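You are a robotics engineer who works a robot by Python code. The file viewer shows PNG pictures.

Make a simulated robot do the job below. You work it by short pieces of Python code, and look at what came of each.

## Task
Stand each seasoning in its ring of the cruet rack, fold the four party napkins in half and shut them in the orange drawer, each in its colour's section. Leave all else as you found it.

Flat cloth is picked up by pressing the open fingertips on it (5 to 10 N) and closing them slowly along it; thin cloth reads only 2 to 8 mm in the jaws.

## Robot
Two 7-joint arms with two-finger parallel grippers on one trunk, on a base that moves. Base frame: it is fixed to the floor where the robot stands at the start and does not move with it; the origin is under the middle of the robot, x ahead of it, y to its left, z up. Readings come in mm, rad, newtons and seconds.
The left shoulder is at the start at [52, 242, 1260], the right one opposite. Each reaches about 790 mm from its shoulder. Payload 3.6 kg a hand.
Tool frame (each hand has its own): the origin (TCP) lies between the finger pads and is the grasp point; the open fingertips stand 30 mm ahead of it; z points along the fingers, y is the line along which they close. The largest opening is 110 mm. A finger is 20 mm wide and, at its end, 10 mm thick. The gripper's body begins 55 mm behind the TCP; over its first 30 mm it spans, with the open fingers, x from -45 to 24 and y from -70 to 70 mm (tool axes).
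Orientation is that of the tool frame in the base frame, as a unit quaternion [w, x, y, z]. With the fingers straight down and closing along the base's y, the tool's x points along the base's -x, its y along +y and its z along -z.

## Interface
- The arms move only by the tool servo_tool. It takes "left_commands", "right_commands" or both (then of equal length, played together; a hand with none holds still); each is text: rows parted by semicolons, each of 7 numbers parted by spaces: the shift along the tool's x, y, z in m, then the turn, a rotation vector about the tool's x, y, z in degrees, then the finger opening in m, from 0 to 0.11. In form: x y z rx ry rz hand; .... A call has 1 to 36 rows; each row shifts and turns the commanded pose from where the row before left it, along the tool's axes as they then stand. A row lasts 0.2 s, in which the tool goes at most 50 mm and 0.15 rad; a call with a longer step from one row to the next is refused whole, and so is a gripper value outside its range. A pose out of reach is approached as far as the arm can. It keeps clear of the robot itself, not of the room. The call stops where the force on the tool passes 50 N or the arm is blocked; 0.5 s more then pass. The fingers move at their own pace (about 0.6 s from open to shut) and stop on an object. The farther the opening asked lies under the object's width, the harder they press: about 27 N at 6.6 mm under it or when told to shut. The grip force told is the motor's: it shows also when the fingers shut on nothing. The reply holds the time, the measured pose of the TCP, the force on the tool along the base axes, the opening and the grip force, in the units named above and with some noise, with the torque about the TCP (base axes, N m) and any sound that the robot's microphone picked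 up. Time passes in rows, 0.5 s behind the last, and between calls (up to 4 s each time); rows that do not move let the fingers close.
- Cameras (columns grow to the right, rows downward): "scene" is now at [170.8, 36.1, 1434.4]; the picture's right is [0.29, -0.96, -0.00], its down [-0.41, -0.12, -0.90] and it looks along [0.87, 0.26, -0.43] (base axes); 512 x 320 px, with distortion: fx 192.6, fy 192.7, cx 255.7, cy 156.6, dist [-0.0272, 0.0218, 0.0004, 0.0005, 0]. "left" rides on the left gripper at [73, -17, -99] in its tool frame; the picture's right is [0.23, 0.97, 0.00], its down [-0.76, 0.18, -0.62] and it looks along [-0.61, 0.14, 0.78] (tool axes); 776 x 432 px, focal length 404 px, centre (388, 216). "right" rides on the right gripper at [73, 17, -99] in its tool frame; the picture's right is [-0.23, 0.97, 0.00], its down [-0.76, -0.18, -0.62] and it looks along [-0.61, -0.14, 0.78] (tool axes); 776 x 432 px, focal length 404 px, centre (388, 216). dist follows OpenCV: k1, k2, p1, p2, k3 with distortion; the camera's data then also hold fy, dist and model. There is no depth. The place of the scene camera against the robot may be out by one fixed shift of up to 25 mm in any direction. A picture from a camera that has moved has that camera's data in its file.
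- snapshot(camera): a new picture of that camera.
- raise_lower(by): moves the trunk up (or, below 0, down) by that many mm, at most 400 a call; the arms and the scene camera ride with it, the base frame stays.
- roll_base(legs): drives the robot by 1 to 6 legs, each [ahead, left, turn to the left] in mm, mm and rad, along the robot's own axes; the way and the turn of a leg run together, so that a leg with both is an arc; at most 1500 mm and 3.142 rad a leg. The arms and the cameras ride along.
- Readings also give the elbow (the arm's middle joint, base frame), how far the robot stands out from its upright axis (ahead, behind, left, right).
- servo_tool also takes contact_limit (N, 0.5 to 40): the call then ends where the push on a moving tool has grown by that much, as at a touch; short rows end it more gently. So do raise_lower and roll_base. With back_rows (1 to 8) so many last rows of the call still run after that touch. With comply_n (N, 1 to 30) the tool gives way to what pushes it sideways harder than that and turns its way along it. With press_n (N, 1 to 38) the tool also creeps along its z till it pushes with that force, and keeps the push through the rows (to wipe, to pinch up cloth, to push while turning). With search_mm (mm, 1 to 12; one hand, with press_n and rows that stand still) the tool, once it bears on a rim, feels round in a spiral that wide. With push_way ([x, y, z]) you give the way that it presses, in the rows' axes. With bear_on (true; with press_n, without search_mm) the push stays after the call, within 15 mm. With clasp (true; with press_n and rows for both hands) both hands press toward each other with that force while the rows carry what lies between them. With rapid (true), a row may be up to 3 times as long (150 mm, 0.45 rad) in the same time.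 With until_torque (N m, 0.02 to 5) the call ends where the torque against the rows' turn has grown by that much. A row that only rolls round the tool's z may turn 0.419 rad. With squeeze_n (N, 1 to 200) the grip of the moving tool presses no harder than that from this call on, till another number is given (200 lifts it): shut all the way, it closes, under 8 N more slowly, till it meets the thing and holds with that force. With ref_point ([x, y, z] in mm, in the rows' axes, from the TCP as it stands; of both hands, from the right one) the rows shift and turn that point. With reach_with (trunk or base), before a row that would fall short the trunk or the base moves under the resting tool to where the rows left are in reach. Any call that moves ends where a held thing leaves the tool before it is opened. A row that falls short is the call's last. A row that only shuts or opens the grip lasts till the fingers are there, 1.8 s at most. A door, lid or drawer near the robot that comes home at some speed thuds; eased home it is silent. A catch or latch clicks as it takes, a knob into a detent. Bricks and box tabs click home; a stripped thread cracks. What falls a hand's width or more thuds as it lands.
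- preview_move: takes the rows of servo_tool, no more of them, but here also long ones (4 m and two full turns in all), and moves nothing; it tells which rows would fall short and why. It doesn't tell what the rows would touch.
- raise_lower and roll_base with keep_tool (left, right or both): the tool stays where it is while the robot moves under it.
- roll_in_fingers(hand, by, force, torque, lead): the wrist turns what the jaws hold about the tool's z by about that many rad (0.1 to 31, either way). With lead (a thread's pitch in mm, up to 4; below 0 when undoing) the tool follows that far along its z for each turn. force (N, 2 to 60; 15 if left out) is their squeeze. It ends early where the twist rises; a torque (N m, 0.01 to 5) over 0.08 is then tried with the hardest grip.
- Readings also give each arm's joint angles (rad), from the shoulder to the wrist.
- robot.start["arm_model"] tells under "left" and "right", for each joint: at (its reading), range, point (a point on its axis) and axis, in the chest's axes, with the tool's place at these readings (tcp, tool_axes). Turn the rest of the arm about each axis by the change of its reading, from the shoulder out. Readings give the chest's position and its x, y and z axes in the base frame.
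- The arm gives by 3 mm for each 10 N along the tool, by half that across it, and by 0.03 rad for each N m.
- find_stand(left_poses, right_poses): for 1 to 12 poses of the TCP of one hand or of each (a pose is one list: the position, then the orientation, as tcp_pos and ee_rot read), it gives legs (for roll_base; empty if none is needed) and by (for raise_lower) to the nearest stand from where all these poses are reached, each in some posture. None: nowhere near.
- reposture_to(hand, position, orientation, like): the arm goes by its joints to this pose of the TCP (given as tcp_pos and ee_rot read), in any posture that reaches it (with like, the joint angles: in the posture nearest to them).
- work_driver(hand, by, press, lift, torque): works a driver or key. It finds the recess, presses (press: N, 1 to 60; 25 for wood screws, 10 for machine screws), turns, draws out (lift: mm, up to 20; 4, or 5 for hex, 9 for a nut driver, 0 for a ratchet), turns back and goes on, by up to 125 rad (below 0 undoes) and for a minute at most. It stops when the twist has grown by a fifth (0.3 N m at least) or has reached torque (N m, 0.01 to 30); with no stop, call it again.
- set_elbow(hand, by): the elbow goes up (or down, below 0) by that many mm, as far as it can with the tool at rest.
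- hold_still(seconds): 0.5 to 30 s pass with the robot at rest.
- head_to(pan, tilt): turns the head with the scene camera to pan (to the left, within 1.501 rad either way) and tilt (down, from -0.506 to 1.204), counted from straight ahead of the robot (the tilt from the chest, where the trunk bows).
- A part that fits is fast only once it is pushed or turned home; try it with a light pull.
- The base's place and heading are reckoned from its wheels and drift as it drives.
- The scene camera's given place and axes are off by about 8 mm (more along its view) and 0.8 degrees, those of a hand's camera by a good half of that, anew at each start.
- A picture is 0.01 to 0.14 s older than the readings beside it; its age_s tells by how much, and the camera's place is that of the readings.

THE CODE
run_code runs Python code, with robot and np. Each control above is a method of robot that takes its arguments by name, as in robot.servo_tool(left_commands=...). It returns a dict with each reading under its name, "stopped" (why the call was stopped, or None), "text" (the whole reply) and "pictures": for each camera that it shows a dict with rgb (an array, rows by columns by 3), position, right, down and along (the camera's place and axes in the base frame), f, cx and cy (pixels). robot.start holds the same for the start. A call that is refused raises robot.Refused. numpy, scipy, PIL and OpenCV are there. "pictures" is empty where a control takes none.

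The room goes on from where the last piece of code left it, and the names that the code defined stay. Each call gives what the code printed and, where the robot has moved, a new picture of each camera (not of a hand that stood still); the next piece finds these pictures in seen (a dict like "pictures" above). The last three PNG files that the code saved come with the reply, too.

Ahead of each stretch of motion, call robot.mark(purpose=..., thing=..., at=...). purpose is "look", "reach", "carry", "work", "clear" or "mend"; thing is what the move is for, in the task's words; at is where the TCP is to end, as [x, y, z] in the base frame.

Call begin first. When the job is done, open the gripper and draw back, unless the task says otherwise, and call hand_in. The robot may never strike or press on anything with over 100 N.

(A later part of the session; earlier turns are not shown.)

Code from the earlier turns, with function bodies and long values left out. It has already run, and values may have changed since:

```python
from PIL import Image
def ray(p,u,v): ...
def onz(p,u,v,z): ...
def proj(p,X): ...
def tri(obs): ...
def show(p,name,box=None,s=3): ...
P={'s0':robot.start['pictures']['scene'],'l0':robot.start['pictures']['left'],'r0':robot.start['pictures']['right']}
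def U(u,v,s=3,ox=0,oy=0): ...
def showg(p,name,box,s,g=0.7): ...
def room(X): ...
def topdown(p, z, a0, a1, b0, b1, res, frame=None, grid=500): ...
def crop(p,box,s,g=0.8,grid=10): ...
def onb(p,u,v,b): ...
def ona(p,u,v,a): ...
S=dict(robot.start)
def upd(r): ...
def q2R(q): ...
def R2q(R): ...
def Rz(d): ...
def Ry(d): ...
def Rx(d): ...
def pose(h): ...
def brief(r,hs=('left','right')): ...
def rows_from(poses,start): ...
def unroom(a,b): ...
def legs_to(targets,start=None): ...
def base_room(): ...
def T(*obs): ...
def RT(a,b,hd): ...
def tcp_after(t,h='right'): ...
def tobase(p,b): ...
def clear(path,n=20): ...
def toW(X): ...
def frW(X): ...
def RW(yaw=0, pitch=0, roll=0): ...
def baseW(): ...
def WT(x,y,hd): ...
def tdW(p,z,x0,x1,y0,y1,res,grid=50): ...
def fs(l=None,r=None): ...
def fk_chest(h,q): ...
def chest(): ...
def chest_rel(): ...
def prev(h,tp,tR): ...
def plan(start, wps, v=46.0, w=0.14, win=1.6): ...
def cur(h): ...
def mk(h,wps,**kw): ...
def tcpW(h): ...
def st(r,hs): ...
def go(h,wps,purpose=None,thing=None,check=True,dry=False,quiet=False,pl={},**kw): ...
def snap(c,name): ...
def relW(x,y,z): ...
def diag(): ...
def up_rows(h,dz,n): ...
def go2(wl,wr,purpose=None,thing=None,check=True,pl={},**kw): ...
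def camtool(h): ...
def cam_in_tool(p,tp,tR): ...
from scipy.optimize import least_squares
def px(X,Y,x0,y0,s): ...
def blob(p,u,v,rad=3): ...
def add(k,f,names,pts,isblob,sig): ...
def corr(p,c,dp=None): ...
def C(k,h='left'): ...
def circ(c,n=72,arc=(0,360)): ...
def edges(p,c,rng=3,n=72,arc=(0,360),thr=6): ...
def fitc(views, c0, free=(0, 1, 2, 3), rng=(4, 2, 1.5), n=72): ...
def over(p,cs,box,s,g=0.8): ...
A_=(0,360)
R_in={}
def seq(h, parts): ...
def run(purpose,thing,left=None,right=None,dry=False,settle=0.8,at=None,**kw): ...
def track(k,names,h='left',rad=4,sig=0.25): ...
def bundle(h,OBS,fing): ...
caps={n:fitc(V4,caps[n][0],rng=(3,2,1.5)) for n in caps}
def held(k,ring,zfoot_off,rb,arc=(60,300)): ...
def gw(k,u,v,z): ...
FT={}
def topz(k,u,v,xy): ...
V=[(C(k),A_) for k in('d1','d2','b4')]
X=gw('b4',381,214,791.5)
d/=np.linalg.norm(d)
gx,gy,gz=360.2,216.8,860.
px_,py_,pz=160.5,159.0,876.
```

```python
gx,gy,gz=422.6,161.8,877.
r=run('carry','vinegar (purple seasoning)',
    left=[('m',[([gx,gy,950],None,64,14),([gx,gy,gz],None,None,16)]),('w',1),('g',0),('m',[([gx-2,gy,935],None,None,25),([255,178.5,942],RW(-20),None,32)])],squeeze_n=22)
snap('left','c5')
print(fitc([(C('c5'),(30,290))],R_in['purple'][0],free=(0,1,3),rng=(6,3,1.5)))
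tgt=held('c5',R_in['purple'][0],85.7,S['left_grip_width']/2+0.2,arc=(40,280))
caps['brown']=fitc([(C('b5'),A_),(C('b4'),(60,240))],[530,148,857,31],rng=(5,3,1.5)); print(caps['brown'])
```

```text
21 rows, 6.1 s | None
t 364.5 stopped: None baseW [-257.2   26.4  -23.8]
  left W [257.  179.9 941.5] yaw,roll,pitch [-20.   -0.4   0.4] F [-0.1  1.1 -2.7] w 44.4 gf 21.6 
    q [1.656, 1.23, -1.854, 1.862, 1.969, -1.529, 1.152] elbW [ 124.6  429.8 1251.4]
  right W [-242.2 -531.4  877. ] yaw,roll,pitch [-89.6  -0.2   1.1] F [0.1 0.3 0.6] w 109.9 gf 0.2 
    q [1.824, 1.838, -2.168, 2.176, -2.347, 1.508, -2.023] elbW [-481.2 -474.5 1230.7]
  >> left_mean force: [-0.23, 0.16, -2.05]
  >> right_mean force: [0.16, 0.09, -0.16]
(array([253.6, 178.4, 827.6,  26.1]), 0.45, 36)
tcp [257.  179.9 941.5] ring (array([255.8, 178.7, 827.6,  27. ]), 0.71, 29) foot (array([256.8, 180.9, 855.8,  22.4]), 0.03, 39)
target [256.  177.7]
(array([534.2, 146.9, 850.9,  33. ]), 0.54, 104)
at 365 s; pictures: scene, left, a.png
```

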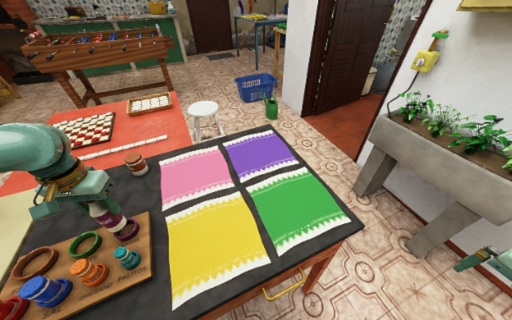

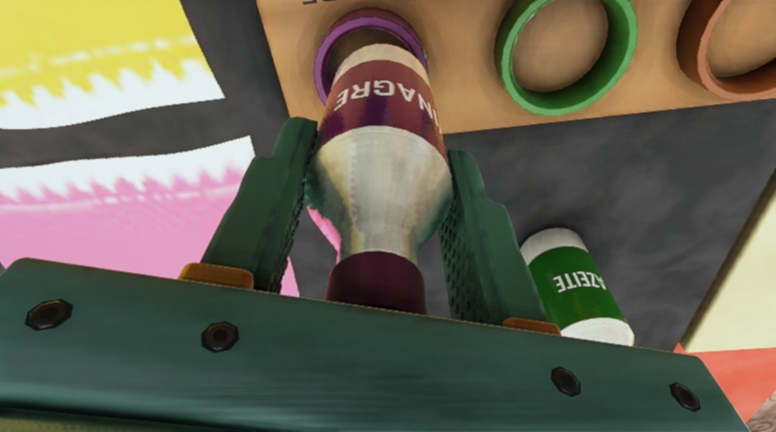

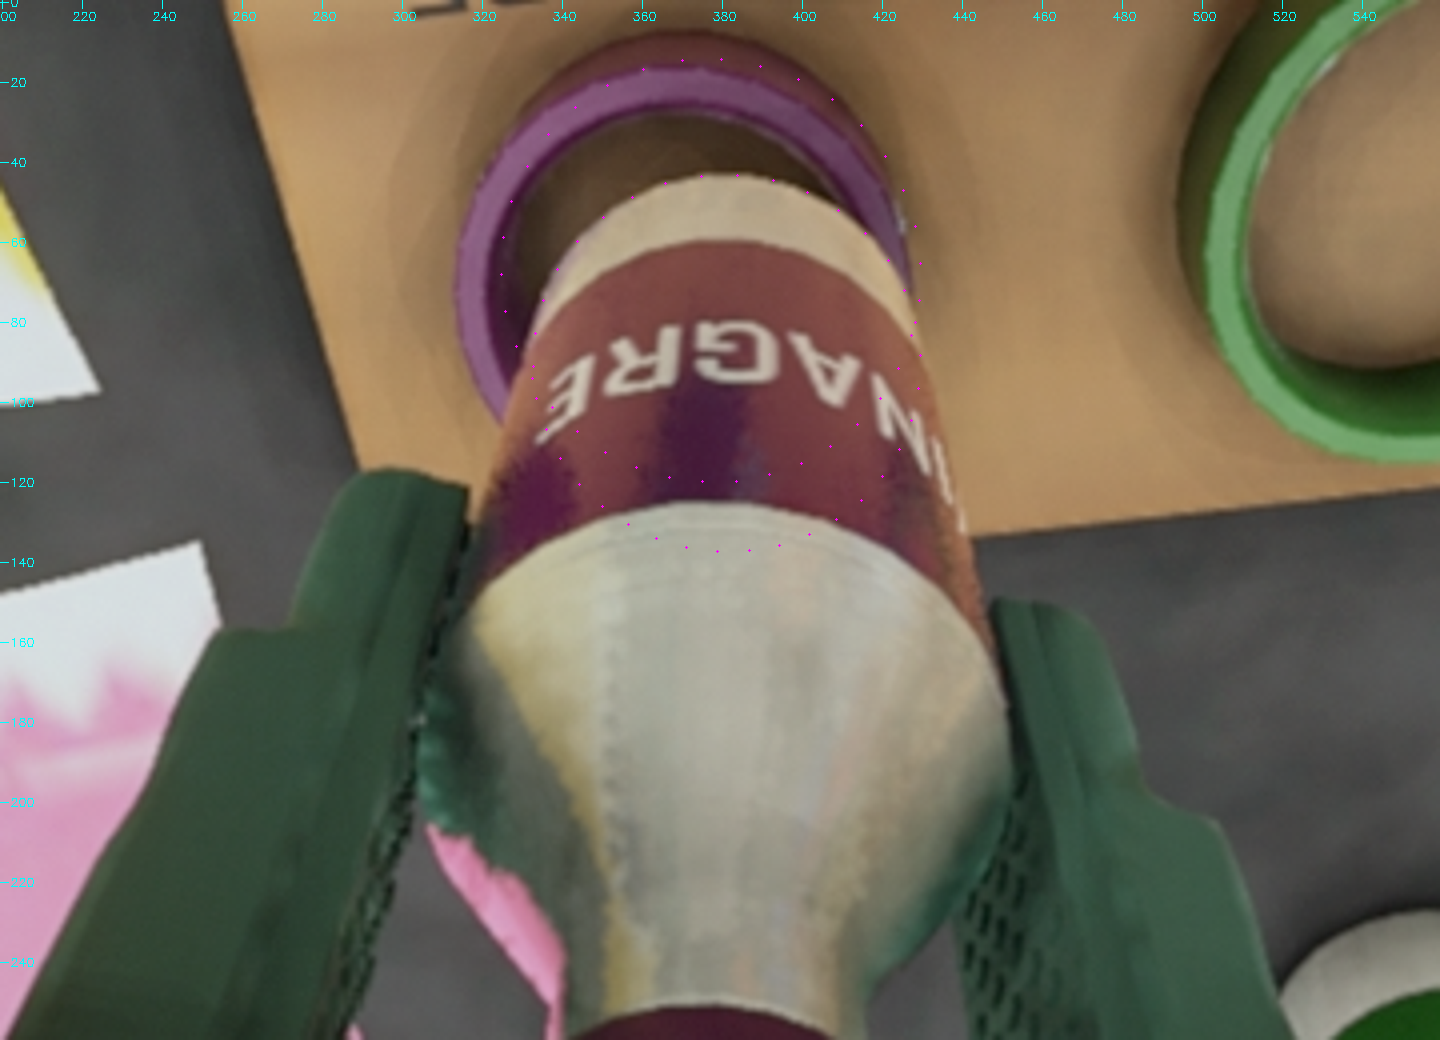

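```python
def circ_pts(k,pts,z,r=None):
    X=np.array([gw(k,u,v,z)[:2] for u,v in pts])
    s=least_squares(lambda c:np.linalg.norm(X-c[:2],axis=1)-(r if r else c[2]),[*X.mean(0),25]); return np.array([s.x[0],s.x[1],z,r if r else s.x[2]])
c_out=circ_pts('c5',[px(*c,200,0,4) for c in[(455,280),(480,175),(560,97),(675,66),(790,95),(880,185),(490,410)]],827.6); print(c_out)
c_out=fitc([(C('c5'),(40,260))],c_out,free=(0,1,3),rng=(1.5,1.5)); print(c_out)
c_in=fitc([(C('c5'),(100,260))],[*c_out[0][:3],c_out[0][3]-4.4],free=(0,1),rng=(1.5,1.5)); print(c_in)
print(fitc([(C('c2'),A_)],[*c_in[0][:3],25.5],free=(0,1,3),rng=(3,1.5)))
print('green',fitc([(C('c5'),A_)],R_in['green'][0],rng=(5,3,1.5),free=(0,1)),fitc([(C('c5'),A_),(C('c4'),A_),(C('c3'),A_)],[256,277.5,827,30],rng=(4,3,1.5)))
t=tcpW('left'); tgt=c_out[0][:2]-(np.array([256.8,180.9])-t[:2]); print(tgt)
Image.fromarray(over(C('c5'),[c_in[0],c_out[0]],np.array((280,0,660,140)),4)).save('a.png')
```

```text
[258.6 174.5 827.6  29.6]
(array([258.7, 174.6, 827.6,  29.1]), 0.24, 62)
(array([259.2, 174.1, 827.6,  24.7]), 0.18, 40)
(array([257.7, 175.2, 827.6,  26.4]), 0.41, 45)
green (array([258.4, 276.5, 824.4,  30.3]), 0.33, 47) (array([256.7, 276. , 825.7,  30.8]), 0.49, 146)
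[258.9 173.6]
at 365 s; pictures: a.png
```

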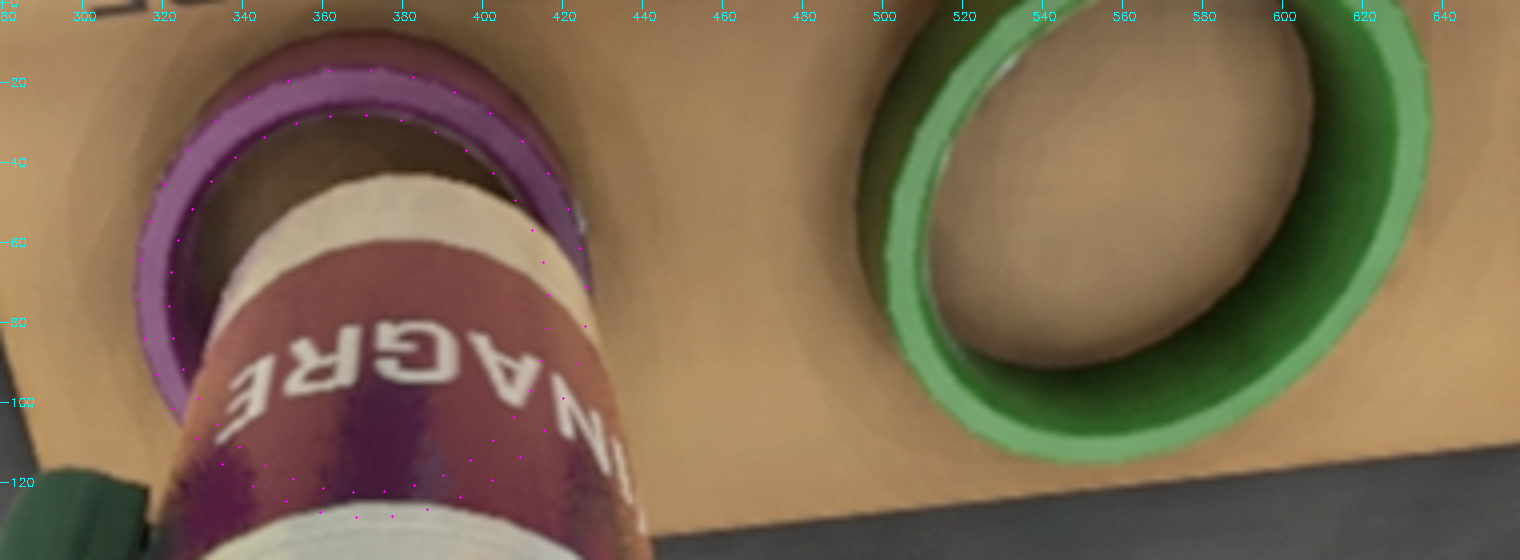

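```python
px_,py_=258.9,173.8
r=run('carry','vinegar into its purple ring',at=[px_,py_,892],left=[('m',[([px_,py_,925],None,0,7),([px_,py_,886],None,None,5)])],contact_limit=4,settle=0)
st(r,['left'])
```

```text
12 rows, 2.4 s | stopped in row 8 (left hand): the force on the tool changed by as much as was asked; the commanded pose now lies on the row's line, as far along as the tool got
t 366.9 stopped: stopped in row 8 (left hand): the force on the tool changed by as much as was asked; the commanded pose now lies on the row's line, as far along as the tool got baseW [-257.1   26.5  -23.8]
  left W [255.4 172.  911.8] yaw,roll,pitch [-20.5  -0.9   0.7] F [ 1.9  2.8 -0.4] w 44.4 gf 21.6 
    q [1.578, 1.196, -1.855, 1.84, 1.888, -1.429, 1.134] elbW [ 132.2  425.1 1240.5]
  >> left joints allow a turn about the tool's z of: [4.189, -1.745]
  >> stopped in row 8 (left hand): the force on the tool changed by as much as was asked; the commanded pose now lies on the row's line, as far along as the tool got
at 367 s; pictures: scene, left
```

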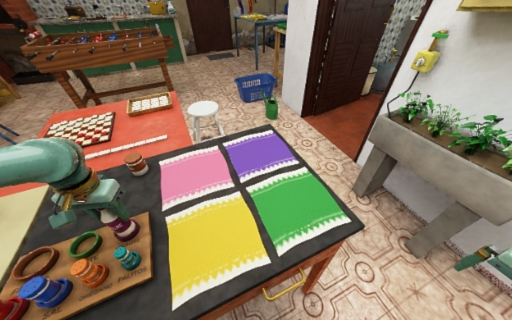

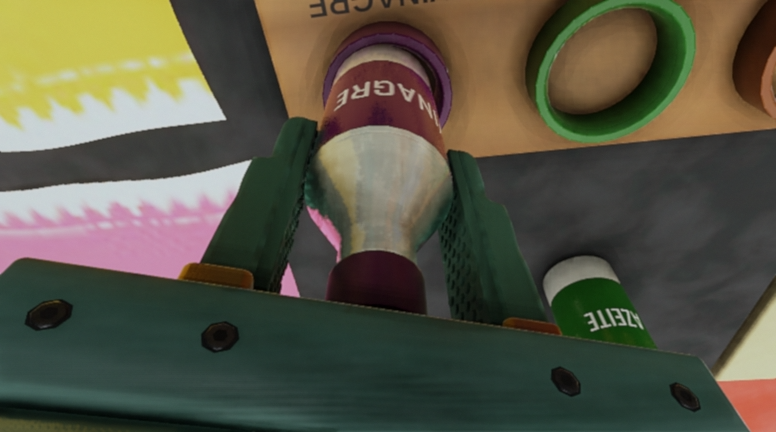

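```python
r=upd(robot.hold_still(seconds=0.8)); st(r,['left']); snap('left','c6'); t=tcpW('left')
rg=fitc([(C('c6'),(60,260))],[258.7,174.6,827.6,29.3],free=(0,1),rng=(3,1.5)); ft=fitc([(C('c6'),(90,230))],[t[0],t[1],t[2]-85.7,22.4],free=(0,1),rng=(5,3,1.5),n=40); print(rg,ft)
Image.fromarray(over(C('c6'),[rg[0],ft[0]],np.array((290,0,490,150)),7)).save('a.png')
```

```text
t 367.7 stopped: None baseW [-257.2   26.4  -23.8]
  left W [255.4 172.  911.7] yaw,roll,pitch [-20.5  -1.1   0.6] F [ 2.5  2.7 -1.7] w 44.4 gf 22.2 
    q [1.578, 1.194, -1.855, 1.84, 1.888, -1.429, 1.133] elbW [ 131.8  428.2 1236.2]
  >> left_mean force: [-0.39, -3.08, -1.83]
  >> right_mean force: [-0.02, -0.28, 0.13]
(array([259.3, 174. , 827.6,  29.3]), 0.56, 49) (array([254.4, 173.8, 826. ,  22.4]), 0.23, 40)
at 368 s; pictures: scene, a.png
```

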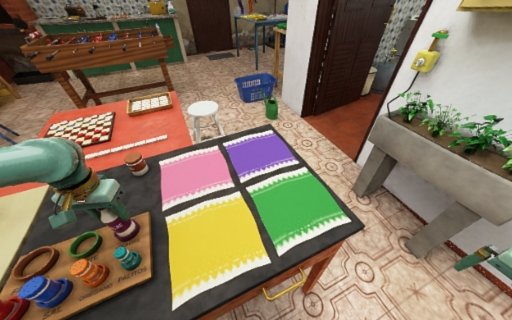

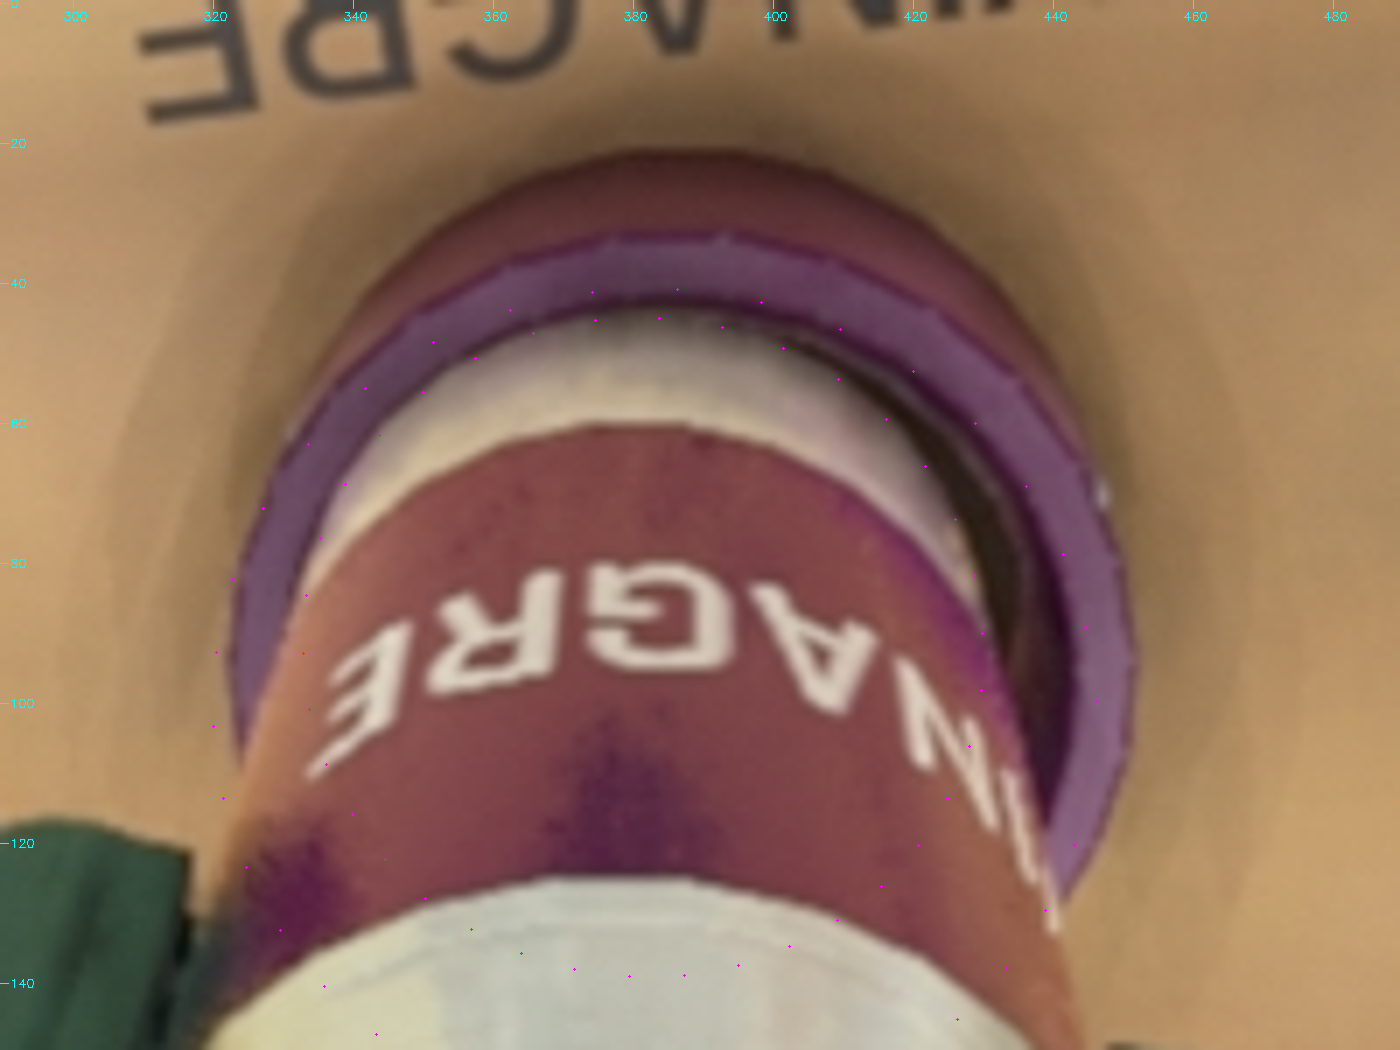

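```python
px_,py_=t[0]+2.0,t[1]+2.6
r=run('carry','vinegar into its purple ring',at=[px_,py_,892],left=[('m',[([px_,py_,909],None,0,4),([px_,py_,886],None,None,5)])],contact_limit=7,settle=0)
st(r,['left'])
```

```text
8 rows, 1.9 s | stopped in row 7 (left hand): the force on the tool changed by as much as was asked; the commanded pose now lies on the row's line, as far along as the tool got
t 369.6 stopped: stopped in row 7 (left hand): the force on the tool changed by as much as was asked; the commanded pose now lies on the row's line, as far along as the tool got baseW [-257.1   26.5  -23.8]
  left W [253.4 173.4 896.2] yaw,roll,pitch [-20.7  -1.6   0.7] F [ 3.8  1.8 -3.8] w 44.4 gf 22.6 
    q [1.538, 1.19, -1.852, 1.827, 1.857, -1.381, 1.105] elbW [ 129.6  423.7 1236.1]
  >> left joints allow a turn about the tool's z of: [4.189, -1.745]
  >> stopped in row 7 (left hand): the force on the tool changed by as much as was asked; the commanded pose now lies on the row's line, as far along as the tool got
at 370 s; pictures: scene, left
```

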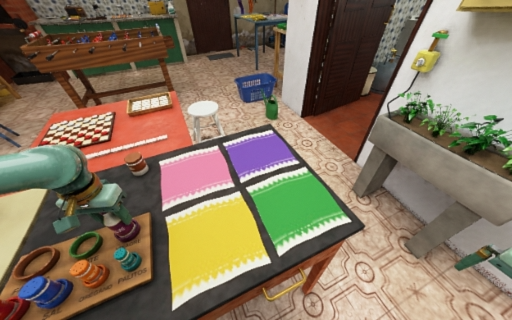

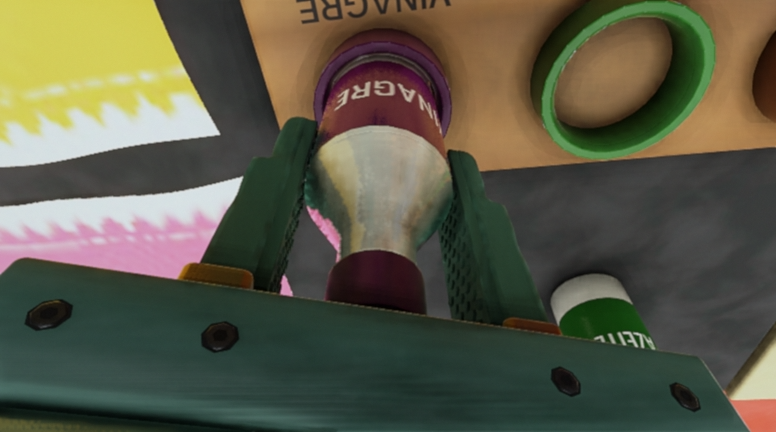

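```python
t=tcpW('left')
r=run('carry','vinegar into its purple ring',at=[t[0]+3,t[1]+1,892.5],
    left=[('m',[([t[0]+3,t[1]+1,892.5],None,0,4)]),('w',1),('g',62),('m',[([t[0]+3,t[1]+1,985],None,None,25),([360,270,1005],RW(-10),76,35)])])
snap('left','d3')
robot.mark(purpose='reach',thing='olive oil and farofa (far seasonings)',at=S['left_tcp_pos'])
r=upd(robot.raise_lower(by=-140,keep_tool='left')); st(r,['left','right'])
r=upd(robot.hold_still(seconds=0.6)); diag(); snap('left','d4'); snap('scene','sd4'); show(P['sd4'],'b.png',(0,130,200,320),5)
c,A=chest(); print('shoulder',toW(c+A@np.array([19.3,241.8,0.2])))
```

```text
15 rows, 4.2 s | None
t 374.6 stopped: None baseW [-257.2   26.4  -23.8]
  left W [ 360.4  269.3 1005.2] yaw,roll,pitch [-10.   -0.4  -0.3] F [-0.5 -1.3 -0.5] w 76.0 gf 0.2 
    q [1.724, 1.189, -1.766, 1.34, 2.203, -1.754, 0.93] elbW [ 134.9  424.  1263.2]
  right W [-241.2 -533.5  879.3] yaw,roll,pitch [-89.8   0.1   1.3] F [-0.1 -0.9 -0.5] w 109.9 gf 0.0 
    q [1.826, 1.836, -2.164, 2.171, -2.346, 1.503, -2.021] elbW [-482.2 -475.1 1234.7]
  >> left_mean force: [-0.01, 0.47, 0.01]
  >> right_mean force: [0.17, -0.06, 0.08]
t 377.4 stopped: None baseW [-257.2   26.4  -23.8]
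  left W [ 361.5  271.3 1006.1] yaw,roll,pitch [-9.7 -0.2  0.2] F [-0.3 -0.5  0.9] w 76.0 gf 0.1 
    q [2.166, 1.293, -1.682, 1.482, 2.539, -2.323, 1.309] elbW [ 150.4  431.1 1154.9]
  right W [-243.2 -531.9  739.3] yaw,roll,pitch [-89.8   0.    1.4] F [-0.2  1.  -1.5] w 109.9 gf 0.1 
    q [0.702, 1.958, -1.262, 2.278, -2.108, 0.956, -1.73] elbW [-419.  -492.7 1201. ]
left tcpW [ 361.7  270.9 1005.6] fk [ 361.   271.5 1004.9] elbow read [ 150.4  431.1 1154.9] fk [ 118.9  409.8 1115.7]
right tcpW [-243.  -531.6  738.8] fk [-242.8 -531.5  739.4] elbow read [-421.4 -494.5 1200.6] fk [-450.4 -513.9 1131.1]
chest (array([  61.4,  -29.4, 1064.6]), np.float64(11.542806819749975), np.float64(0.05019310495656175)) [-234.0, 529.0]
shoulder [ -96.8  187.7 1067.4]
at 378 s; pictures: scene, right, left, b.png
```

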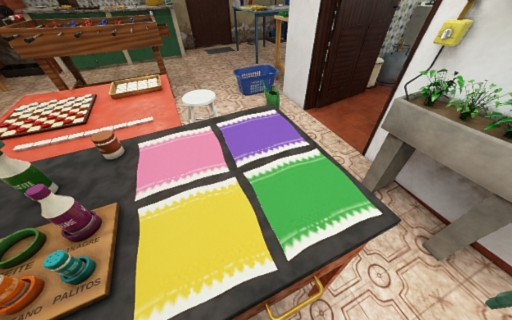

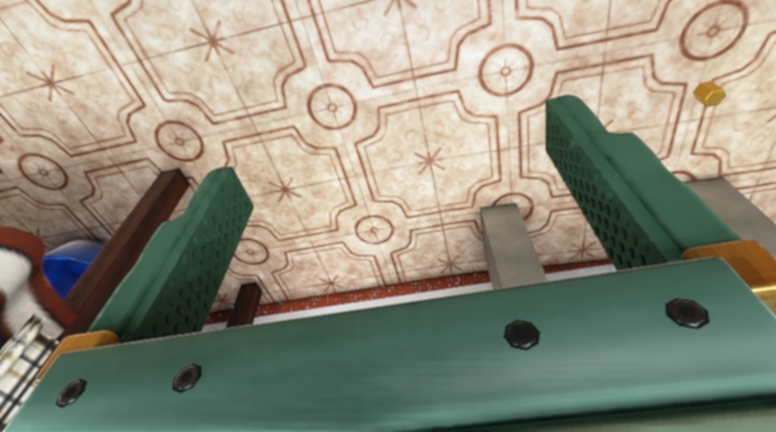

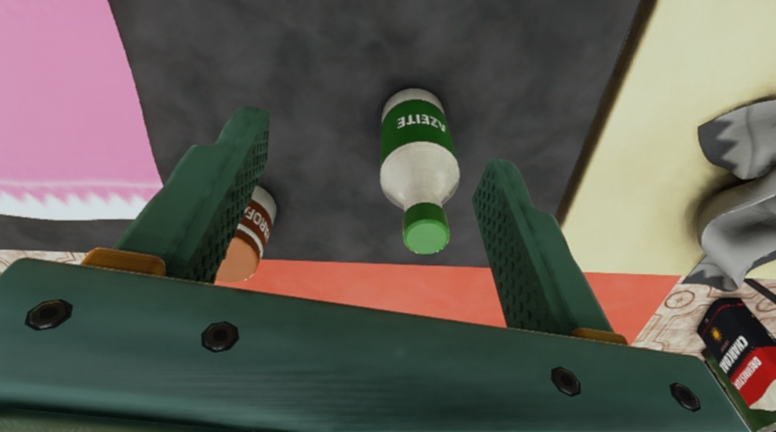

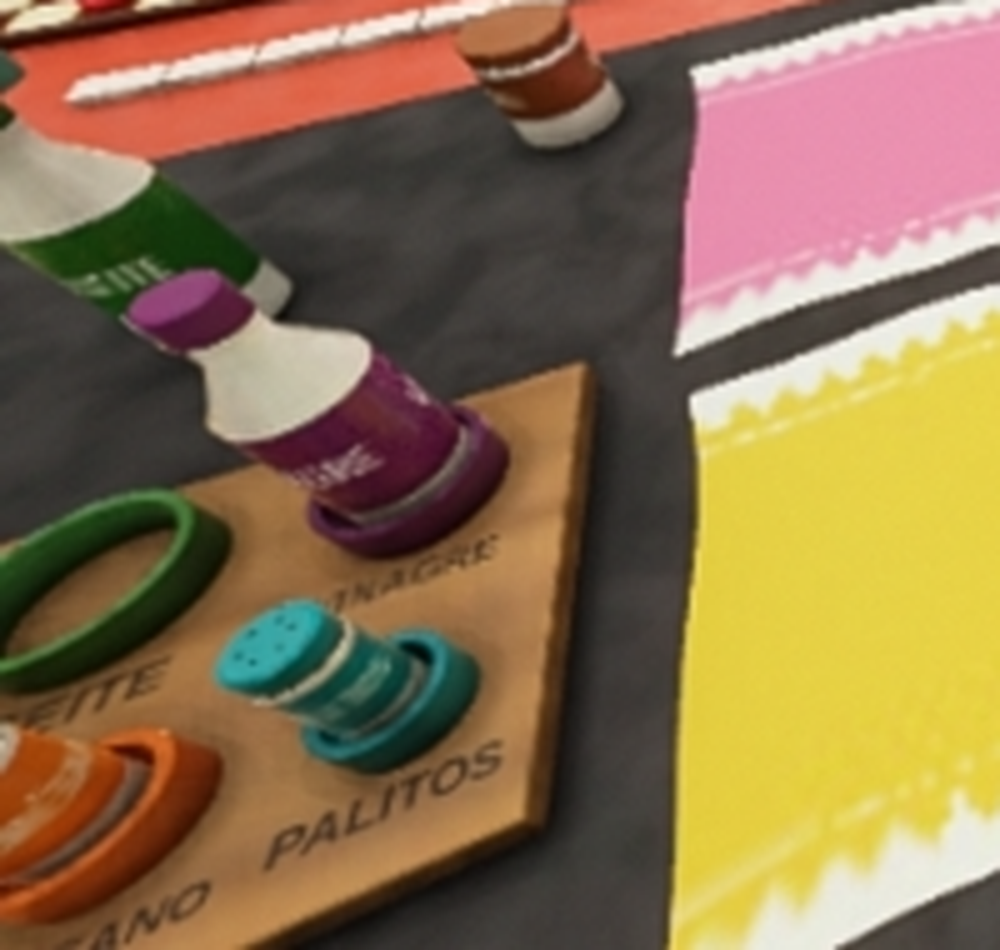

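```python
cg=fitc([(C('d4'),A_),(C('b5'),(90,330)),(C('b4'),A_)],caps['green'][0],rng=(4,2,1.5)); print(cg, fitc([(C('d4'),A_)],cg[0],free=(0,1)))
gx,gy,gz=cg[0][0],cg[0][1],887.
r=run('carry','olive oil (green seasoning)',
    left=[('m',[([gx,gy,985],RW(-10),78,25),([gx,gy,gz],None,None,18)]),('w',1),('g',0),('m',[([gx-2,gy,942],None,None,25),([257,275.5,950],RW(-10),None,30)])],squeeze_n=30)
snap('left','c7'); show(P['c7'],'b.png',(250,0,520,150),5)
```

```text
(array([437.5, 300.7, 930.8,  13. ]), 0.25, 159) (array([437.6, 300.8, 930.8,  13. ]), 0.24, 71)
23 rows, 5.9 s | None
t 384.7 stopped: None baseW [-257.2   26.4  -23.8]
  left W [254.8 273.8 950.5] yaw,roll,pitch [-9.8  0.1  0. ] F [ 0.  -0.1 -4.1] w 50.4 gf 26.9 
    q [1.967, 1.611, -1.543, 2.023, 2.464, -2.206, 1.452] elbW [  72.9  488.  1120.4]
  right W [-241.2 -532.7  738.5] yaw,roll,pitch [-89.7   0.    1.4] F [ 0.8 -0.3 -0.3] w 109.9 gf 0.0 
    q [0.702, 1.95, -1.265, 2.272, -2.114, 0.956, -1.73] elbW [-419.7 -495.1 1200.5]
  >> left_mean force: [0.12, -0.33, -2.71]
  >> right_mean force: [-0.13, -0.03, 0.12]
at 385 s; pictures: scene, left, b.png
```

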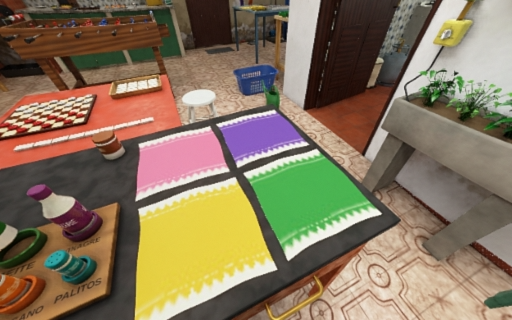

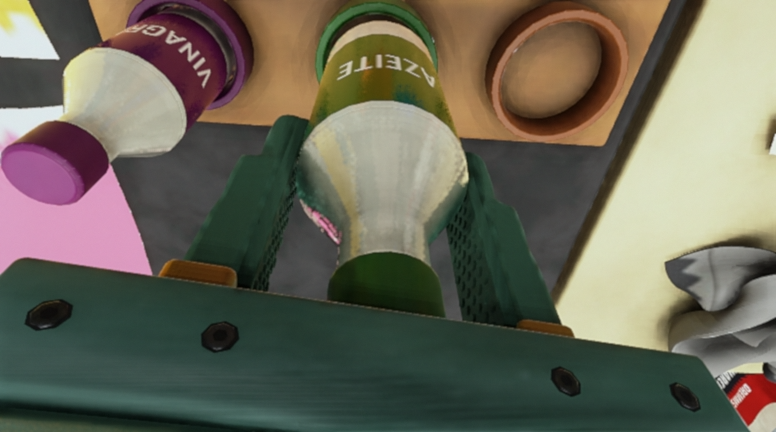

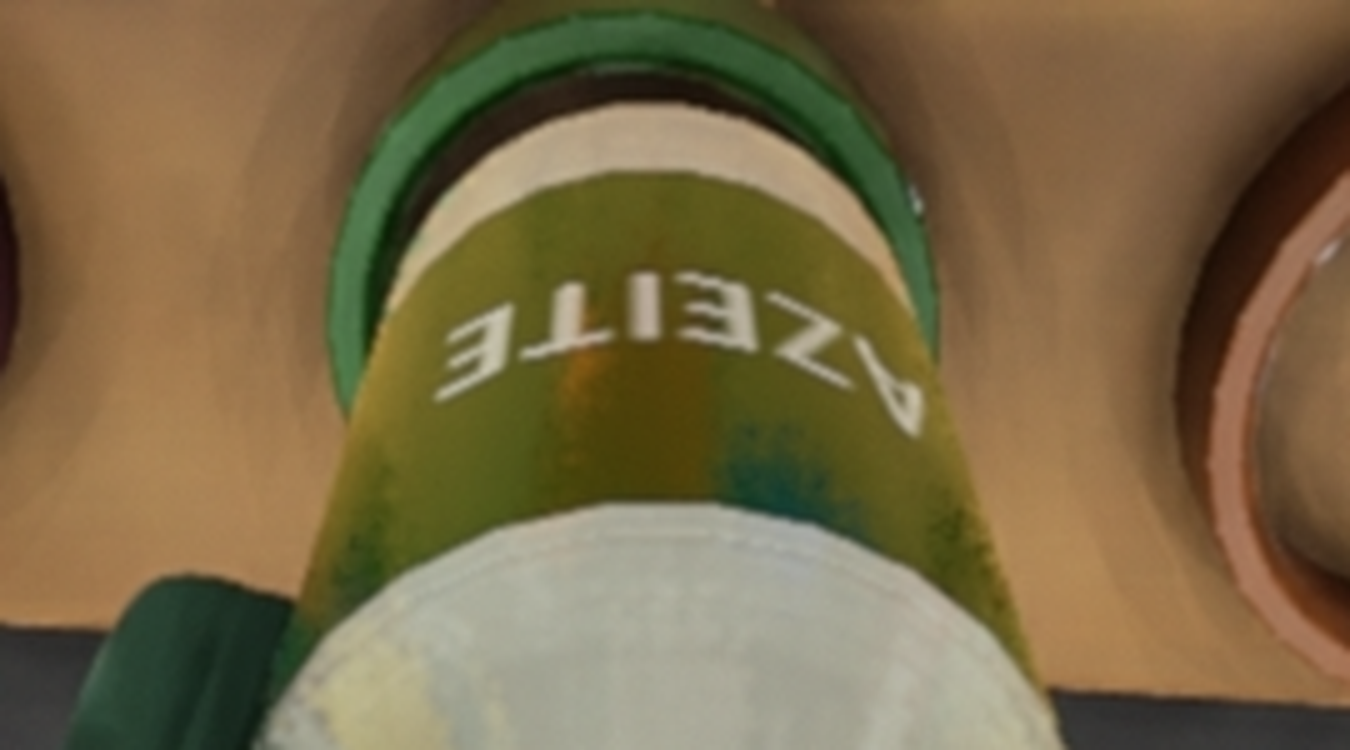

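```python
t=tcpW('left'); f=(250,0,5)
c_out=circ_pts('c7',[px(*c,*f) for c in[(327,310),(345,205),(400,118),(500,40),(620,10),(760,38),(870,135),(935,280),(340,405)]],827.); c_out=fitc([(C('c7'),(70,270))],c_out,free=(0,1,3),rng=(1.5,1.5)); print('ring outer',c_out)
for dz in (93,96,99):
    ft=circ_pts('c7',[px(*c,*f) for c in[(440,205),(500,150),(570,114),(650,100),(740,115),(820,168),(880,245)]],t[2]-dz); print('foot',dz,ft, fitc([(C('c7'),(115,225))],ft,free=(0,1,3),rng=(1.5,1.5),n=40))
for dz in (8,12,16):
    print('label top',dz,circ_pts('c7',[px(*c,*f) for c in[(310,660),(400,578),(520,520),(660,502),(800,520),(910,570),(1000,650)]],t[2]-dz))
print('brown ring',fitc([(C('c7'),A_)],R_in['brown'][0],free=(0,1),rng=(5,3,1.5)))
print('earlier foot',fitc([(C('d4'),(120,250)),(C('b4'),(120,250)),(C('b5'),(160,260))],[435,300,791,27],rng=(4,2,1.5),n=30))
print('d3',fitc([(C('d3'),A_)],[434,299.5,934,12.8],free=(0,1)),'d4',fitc([(C('d4'),A_)],[434,299.5,934,12.8],free=(0,1)))
```

```text
ring outer (array([256.4, 273.7, 827. ,  33.1]), 0.21, 66)
foot 93 [247.8 275.2 857.5  24. ] (array([249.2, 275.3, 857.5,  25.2]), 0.04, 40)
foot 96 [248.9 275.2 854.5  24.4] (array([250.3, 275.4, 854.5,  25.6]), 0.04, 40)
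foot 99 [249.9 275.3 851.5  24.7] (array([251.3, 275.4, 851.5,  26. ]), 0.04, 40)
label top 8 [250.1 275.9 942.5  25.4]
label top 12 [252.7 276.1 938.5  26.4]
label top 16 [255.3 276.2 934.5  27.3]
brown ring (array([254.2, 373.8, 827.5,  34.2]), 0.32, 51)
earlier foot (array([433.1, 301.3, 784.7,  25.3]), 0.26, 71)
d3 (array([434.4, 299.5, 934. ,  12.8]), 0.01, 72) d4 (array([434.8, 300.2, 934. ,  12.8]), 0.24, 71)
at 385 s; pictures: none, as the robot has not moved
```

```python
px_,py_,pz=260.9,272.2,903.
r=run('carry','olive oil into its green ring',left=[('m',[([px_,py_,936],None,0,7),([px_,py_,915],None,None,7)])],settle=0); st(r,['left'])
t=tcpW('left'); F=np.array(r['left_contact_force'])
if np.linalg.norm(F-[0,0,-2.7])<6 and t[2]<918:
    r=run('carry','olive oil into its green ring',at=[px_,py_,pz],
        left=[('m',[([px_,py_,pz],None,0,6)]),('w',1),('g',70),('m',[([px_,py_,1000],None,None,25),([400,220,1000],RW(-10,8),84,40),([512,149,935],RW(-5,17),86,30)])])
    snap('left','b6'); snap('scene','sb6'); show(P['b6'],'a.png',None,2)
```

```text
7 rows, 1.7 s | None
t 386.4 stopped: None baseW [-257.2   26.4  -23.8]
  left W [260.8 272.2 914.8] yaw,roll,pitch [-10.1   0.2   0.2] F [-0.1 -0.1 -2.6] w 50.4 gf 27.3 
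    q [1.902, 1.609, -1.6, 2.023, 2.313, -2.032, 1.342] elbW [  74.7  484.9 1119. ]
  >> left joints allow a turn about the tool's z of: [4.363, -1.571]
21 rows, 5.0 s | None
t 392.2 stopped: None baseW [-257.2   26.4  -23.8]
  left W [510.8 151.1 932. ] yaw,roll,pitch [-4.9 -0.1 16.5] F [-0.  -0.2 -0.4] w 85.6 gf 0.1 
    q [1.817, 0.833, -1.508, 0.979, 1.948, -1.689, 1.004] elbW [ 226.5  305.3 1127.1]
  right W [-240.9 -533.   738.4] yaw,roll,pitch [-89.6   0.3   1.4] F [-0.8  1.   0.6] w 109.9 gf 0.0 
    q [0.721, 1.946, -1.279, 2.272, -2.119, 0.962, -1.733] elbW [-421.6 -493.7 1197.4]
  >> left_mean force: [-0.06, 0.03, -0.04]
  >> right_mean force: [-0.15, -0.11, -0.03]
at 392 s; pictures: scene, left, a.png
```

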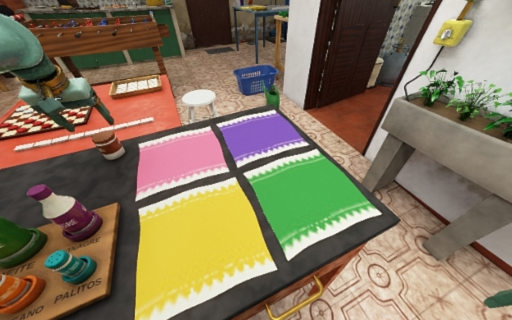

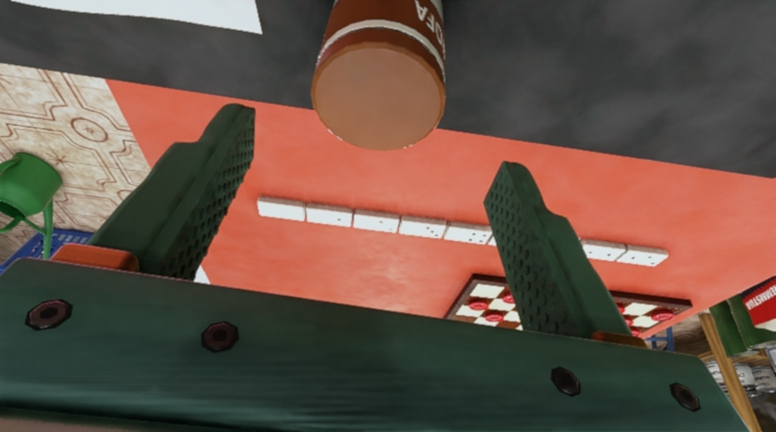

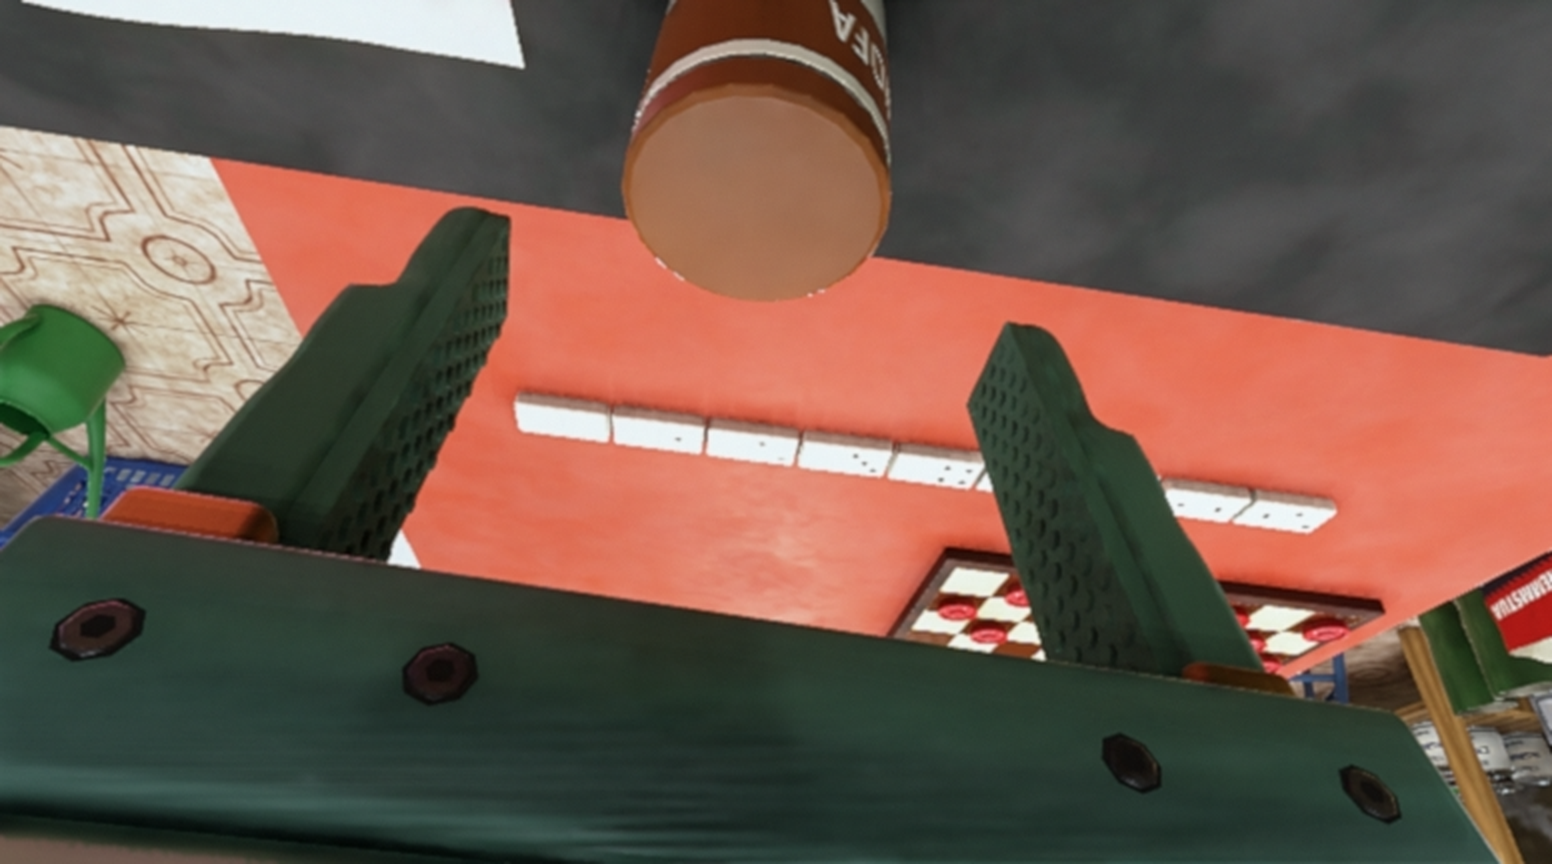

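```python
c0=circ_pts('b6',[px(*c,0,0,2) for c in[(625,185),(660,115),(750,84),(850,120),(890,200),(850,278),(765,301),(670,270)]],854.); print(c0)
cb=fitc([(C('b6'),A_)],c0,free=(0,1,3),rng=(2,1.5)); print(cb)
cb2=fitc([(C('b6'),A_),(C('b5'),A_)],cb[0],rng=(4,2,1.5)); print(cb2)
gx,gy=cb2[0][:2]; gz=857.
assert abs(gx-533)<8 and abs(gy-147)<6
RB=RW(-5,16.5)
r=run('carry','farofa (brown seasoning)',
    left=[('m',[([gx-12,gy+1,890],RB,86,14),([gx-4,gy,gz],None,None,12)]),('w',1),('g',0),
          ('m',[([gx-14,gy+2,915],None,None,25),([370,370,925],RW(-35,16.5),None,40),([251,377,922],RW(-45,16.5),None,28)])],squeeze_n=30)
snap('left','c8'); show(P['c8'],'b.png',(230,0,540,200),4.5)
```

```text
[537.  147.5 854.   30.2]
(array([536.9, 147.1, 854. ,  30.2]), 0.28, 68)
(array([542.3, 147.3, 847.3,  31.5]), 0.42, 120)
Traceback (most recent call last):
  File "code76", line 6, in <module>
    assert abs(gx-533)<8 and abs(gy-147)<6
           ^^^^^^^^^^^^^^^^^^^^^^^^^^^^^^^
AssertionError
at 392 s; pictures: none, as the robot has not moved
```

```python
ro=circ_pts('c7',[(490,90),(505,52),(540,15),(575,9),(615,25),(627,60),(605,108),(560,139),(515,131)],827.); ro=fitc([(C('c7'),A_)],ro,free=(0,1,3),rng=(2,1.5)); print('ring outer',ro)
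for k,arc in(('b4',(100,210)),('b5',(100,230)),('d4',(90,170)),('d1',(80,150)),('d2',(80,150))):
    print(k,'foot',fitc([(C(k),arc)],[532,147.5,791,30.2],free=(0,1),rng=(5,3,1.5),n=30))
for z in(851,854,857,860):
    print(z,[fitc([(C(k),arc)],[*gw(k,*uv,z)[:2],z,30.2],free=(0,1,3),rng=(3,1.5))[0][[0,1,3]] for k,arc,uv in(('b6',A_,(378.5,93)),('b5',A_,(380,230)))])
```

```text
ring outer (array([256.2, 373.9, 827. ,  36. ]), 0.24, 55)
b4 foot (array([529.6, 148.1, 791. ,  30.2]), 0.2, 29)
b5 foot (array([530.6, 148.8, 791. ,  30.2]), 0.37, 23)
d4 foot (array([529.7, 149.5, 791. ,  30.2]), 0.12, 26)
d1 foot (array([526.6, 150.7, 791. ,  30.2]), 0.12, 26)
d2 foot (array([526.2, 151. , 791. ,  30.2]), 0.22, 26)
851 [array([532.2, 146.6,  29.9]), array([537.9, 147.5,  30.1])]
854 [array([529.3, 146.3,  28.8]), array([535.2, 147.9,  29.8])]
857 [array([528.9, 146.3,  29.9]), array([532.5, 148.2,  29.5])]
860 [array([527.6, 146.6,  30.3]), array([528.1, 147.9,  30.4])]
at 392 s; pictures: none, as the robot has not moved
```

```python
gx,gy,gz=530.5,147.8,858.
RB=RW(-5,16.5)
r=run('carry','farofa (brown seasoning)',
    left=[('m',[([gx-12,gy+1,892],RB,84,14),([gx-4,gy,gz],None,None,12)]),('w',1),('g',0),
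          ('m',[([gx-14,gy+2,915],None,None,25),([375,370,925],RW(-35,16.5),None,40),([253,377,922],RW(-45,16.5),None,28)])],squeeze_n=30)
snap('left','c8'); show(P['c8'],'b.png',(230,0,540,200),4.5)
```

```text
25 rows, 5.9 s | None
t 398.9 stopped: None baseW [-257.2   26.4  -23.8]
  left W [254.5 374.8 923. ] yaw,roll,pitch [-44.9   0.1  16.7] F [ 0.   0.  -1.5] w 57.3 gf 26.6 
    q [1.662, 1.974, -1.415, 1.941, 2.243, -1.593, 0.07] elbW [ -32.8  517.5 1130.9]
  right W [-240.8 -532.7  738.5] yaw,roll,pitch [-89.6   0.3   1.4] F [-0.4  0.4  0.8] w 109.9 gf 0.2 
    q [0.721, 1.946, -1.278, 2.272, -2.119, 0.962, -1.735] elbW [-421.6 -493.7 1197.4]
  >> left_mean force: [-0.01, 0.06, -1.58]
  >> right_mean force: [-0.16, -0.1, -0.11]
at 399 s; pictures: scene, left, b.png
```

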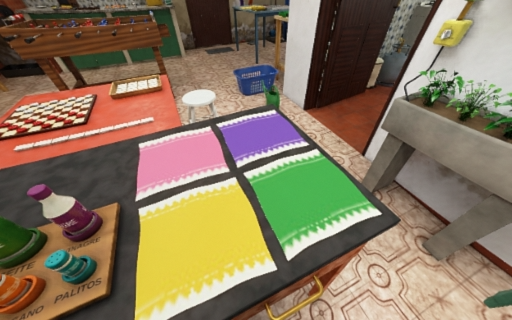

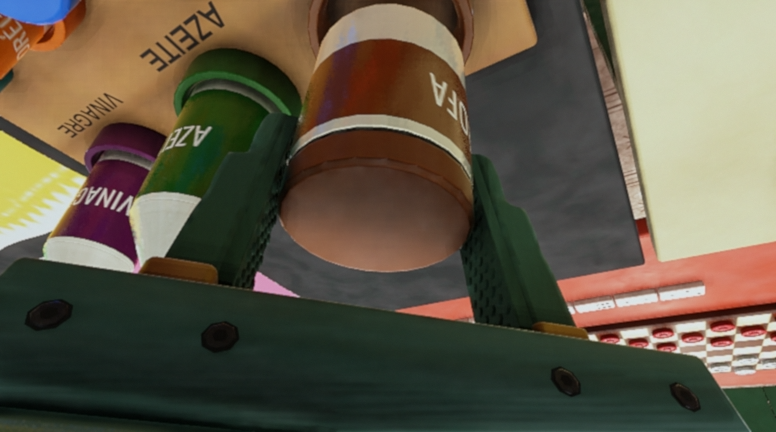

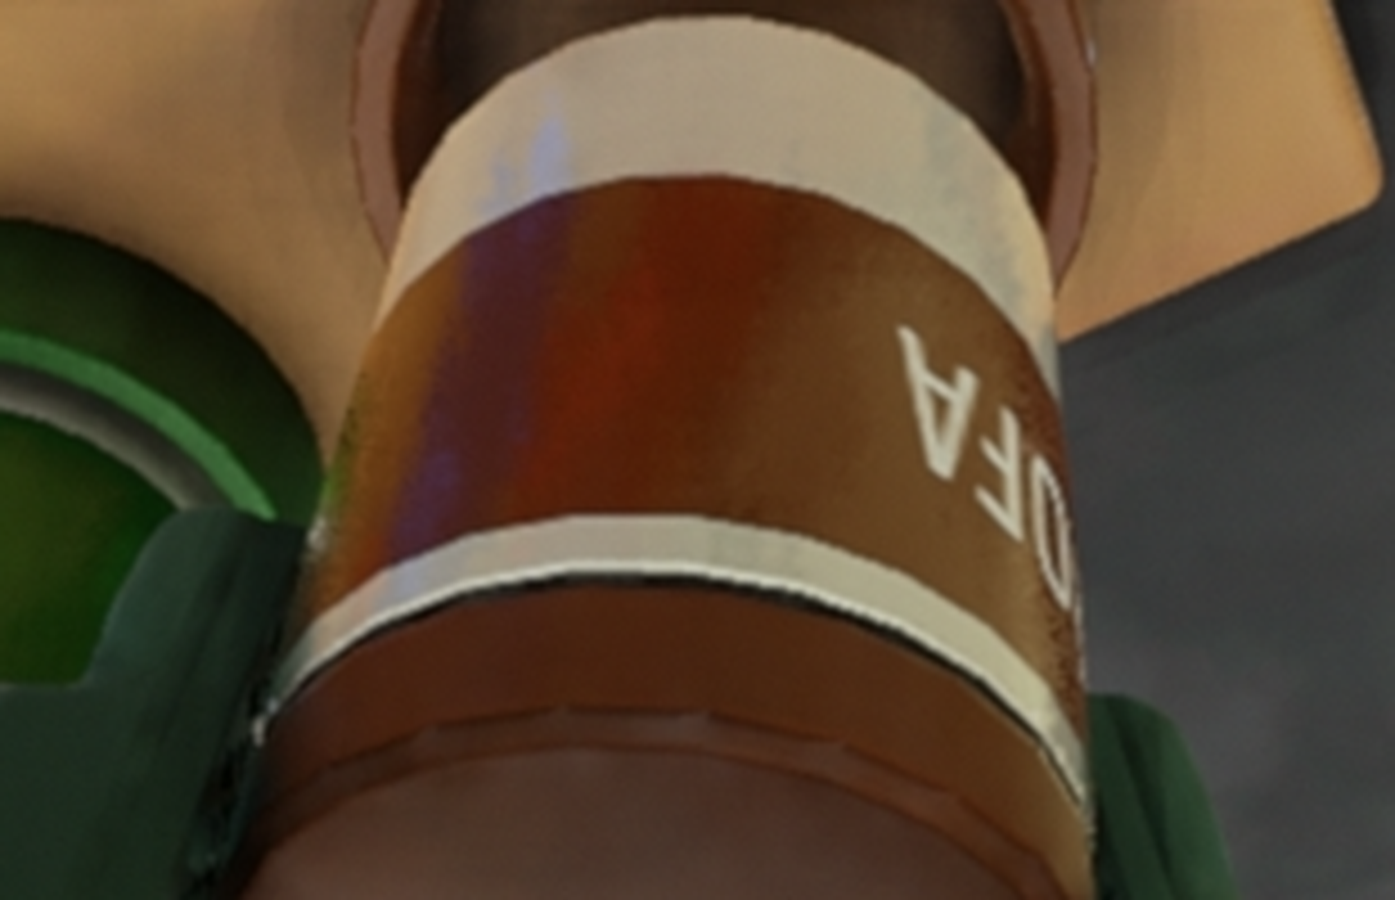

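```python
t=tcpW('left'); f=(230,0,4.5); print(t)
rg=circ_pts('c8',[px(*c,*f) for c in[(372,3),(354,65),(353,130),(365,210),(386,258),(1075,3),(1094,65),(1098,140),(1085,225),(1062,283)]],827.); print('ring outer',rg)
for dz in (64,67,70):
    ft=circ_pts('c8',[px(*c,*f) for c in[(445,130),(510,74),(610,27),(715,15),(810,30),(900,68),(975,125),(1020,182)]],t[2]-dz,r=29); print('foot',dz,ft, fitc([(C('c8'),(70,200))],ft,free=(0,1,3),rng=(2,1.5),n=40))
for dz in (0,2,4): print('lid',dz,circ_pts('c8',[(280,215),(300,248),(340,266),(385,271),(430,264),(465,242),(474,215),(420,165),(370,157),(320,163)],t[2]+dz))
```

```text
[254.5 374.8 923. ]
ring outer [257.3 372.6 827.   36.2]
foot 64 [255.2 375.3 859.   29. ] (array([254.8, 375.7, 859. ,  28.5]), 0.03, 40)
foot 67 [256.4 374.5 856.   29. ] (array([256.6, 374.4, 856. ,  29.1]), 0.05, 40)
foot 70 [257.5 373.6 853.   29. ] (array([258.3, 373.1, 853. ,  29.7]), 0.05, 40)
lid 0 [261.2 370.2 923.   30.6]
lid 2 [258.8 372.  925.   29.8]
lid 4 [256.4 373.8 927.   28.9]
at 399 s; pictures: none, as the robot has not moved
```

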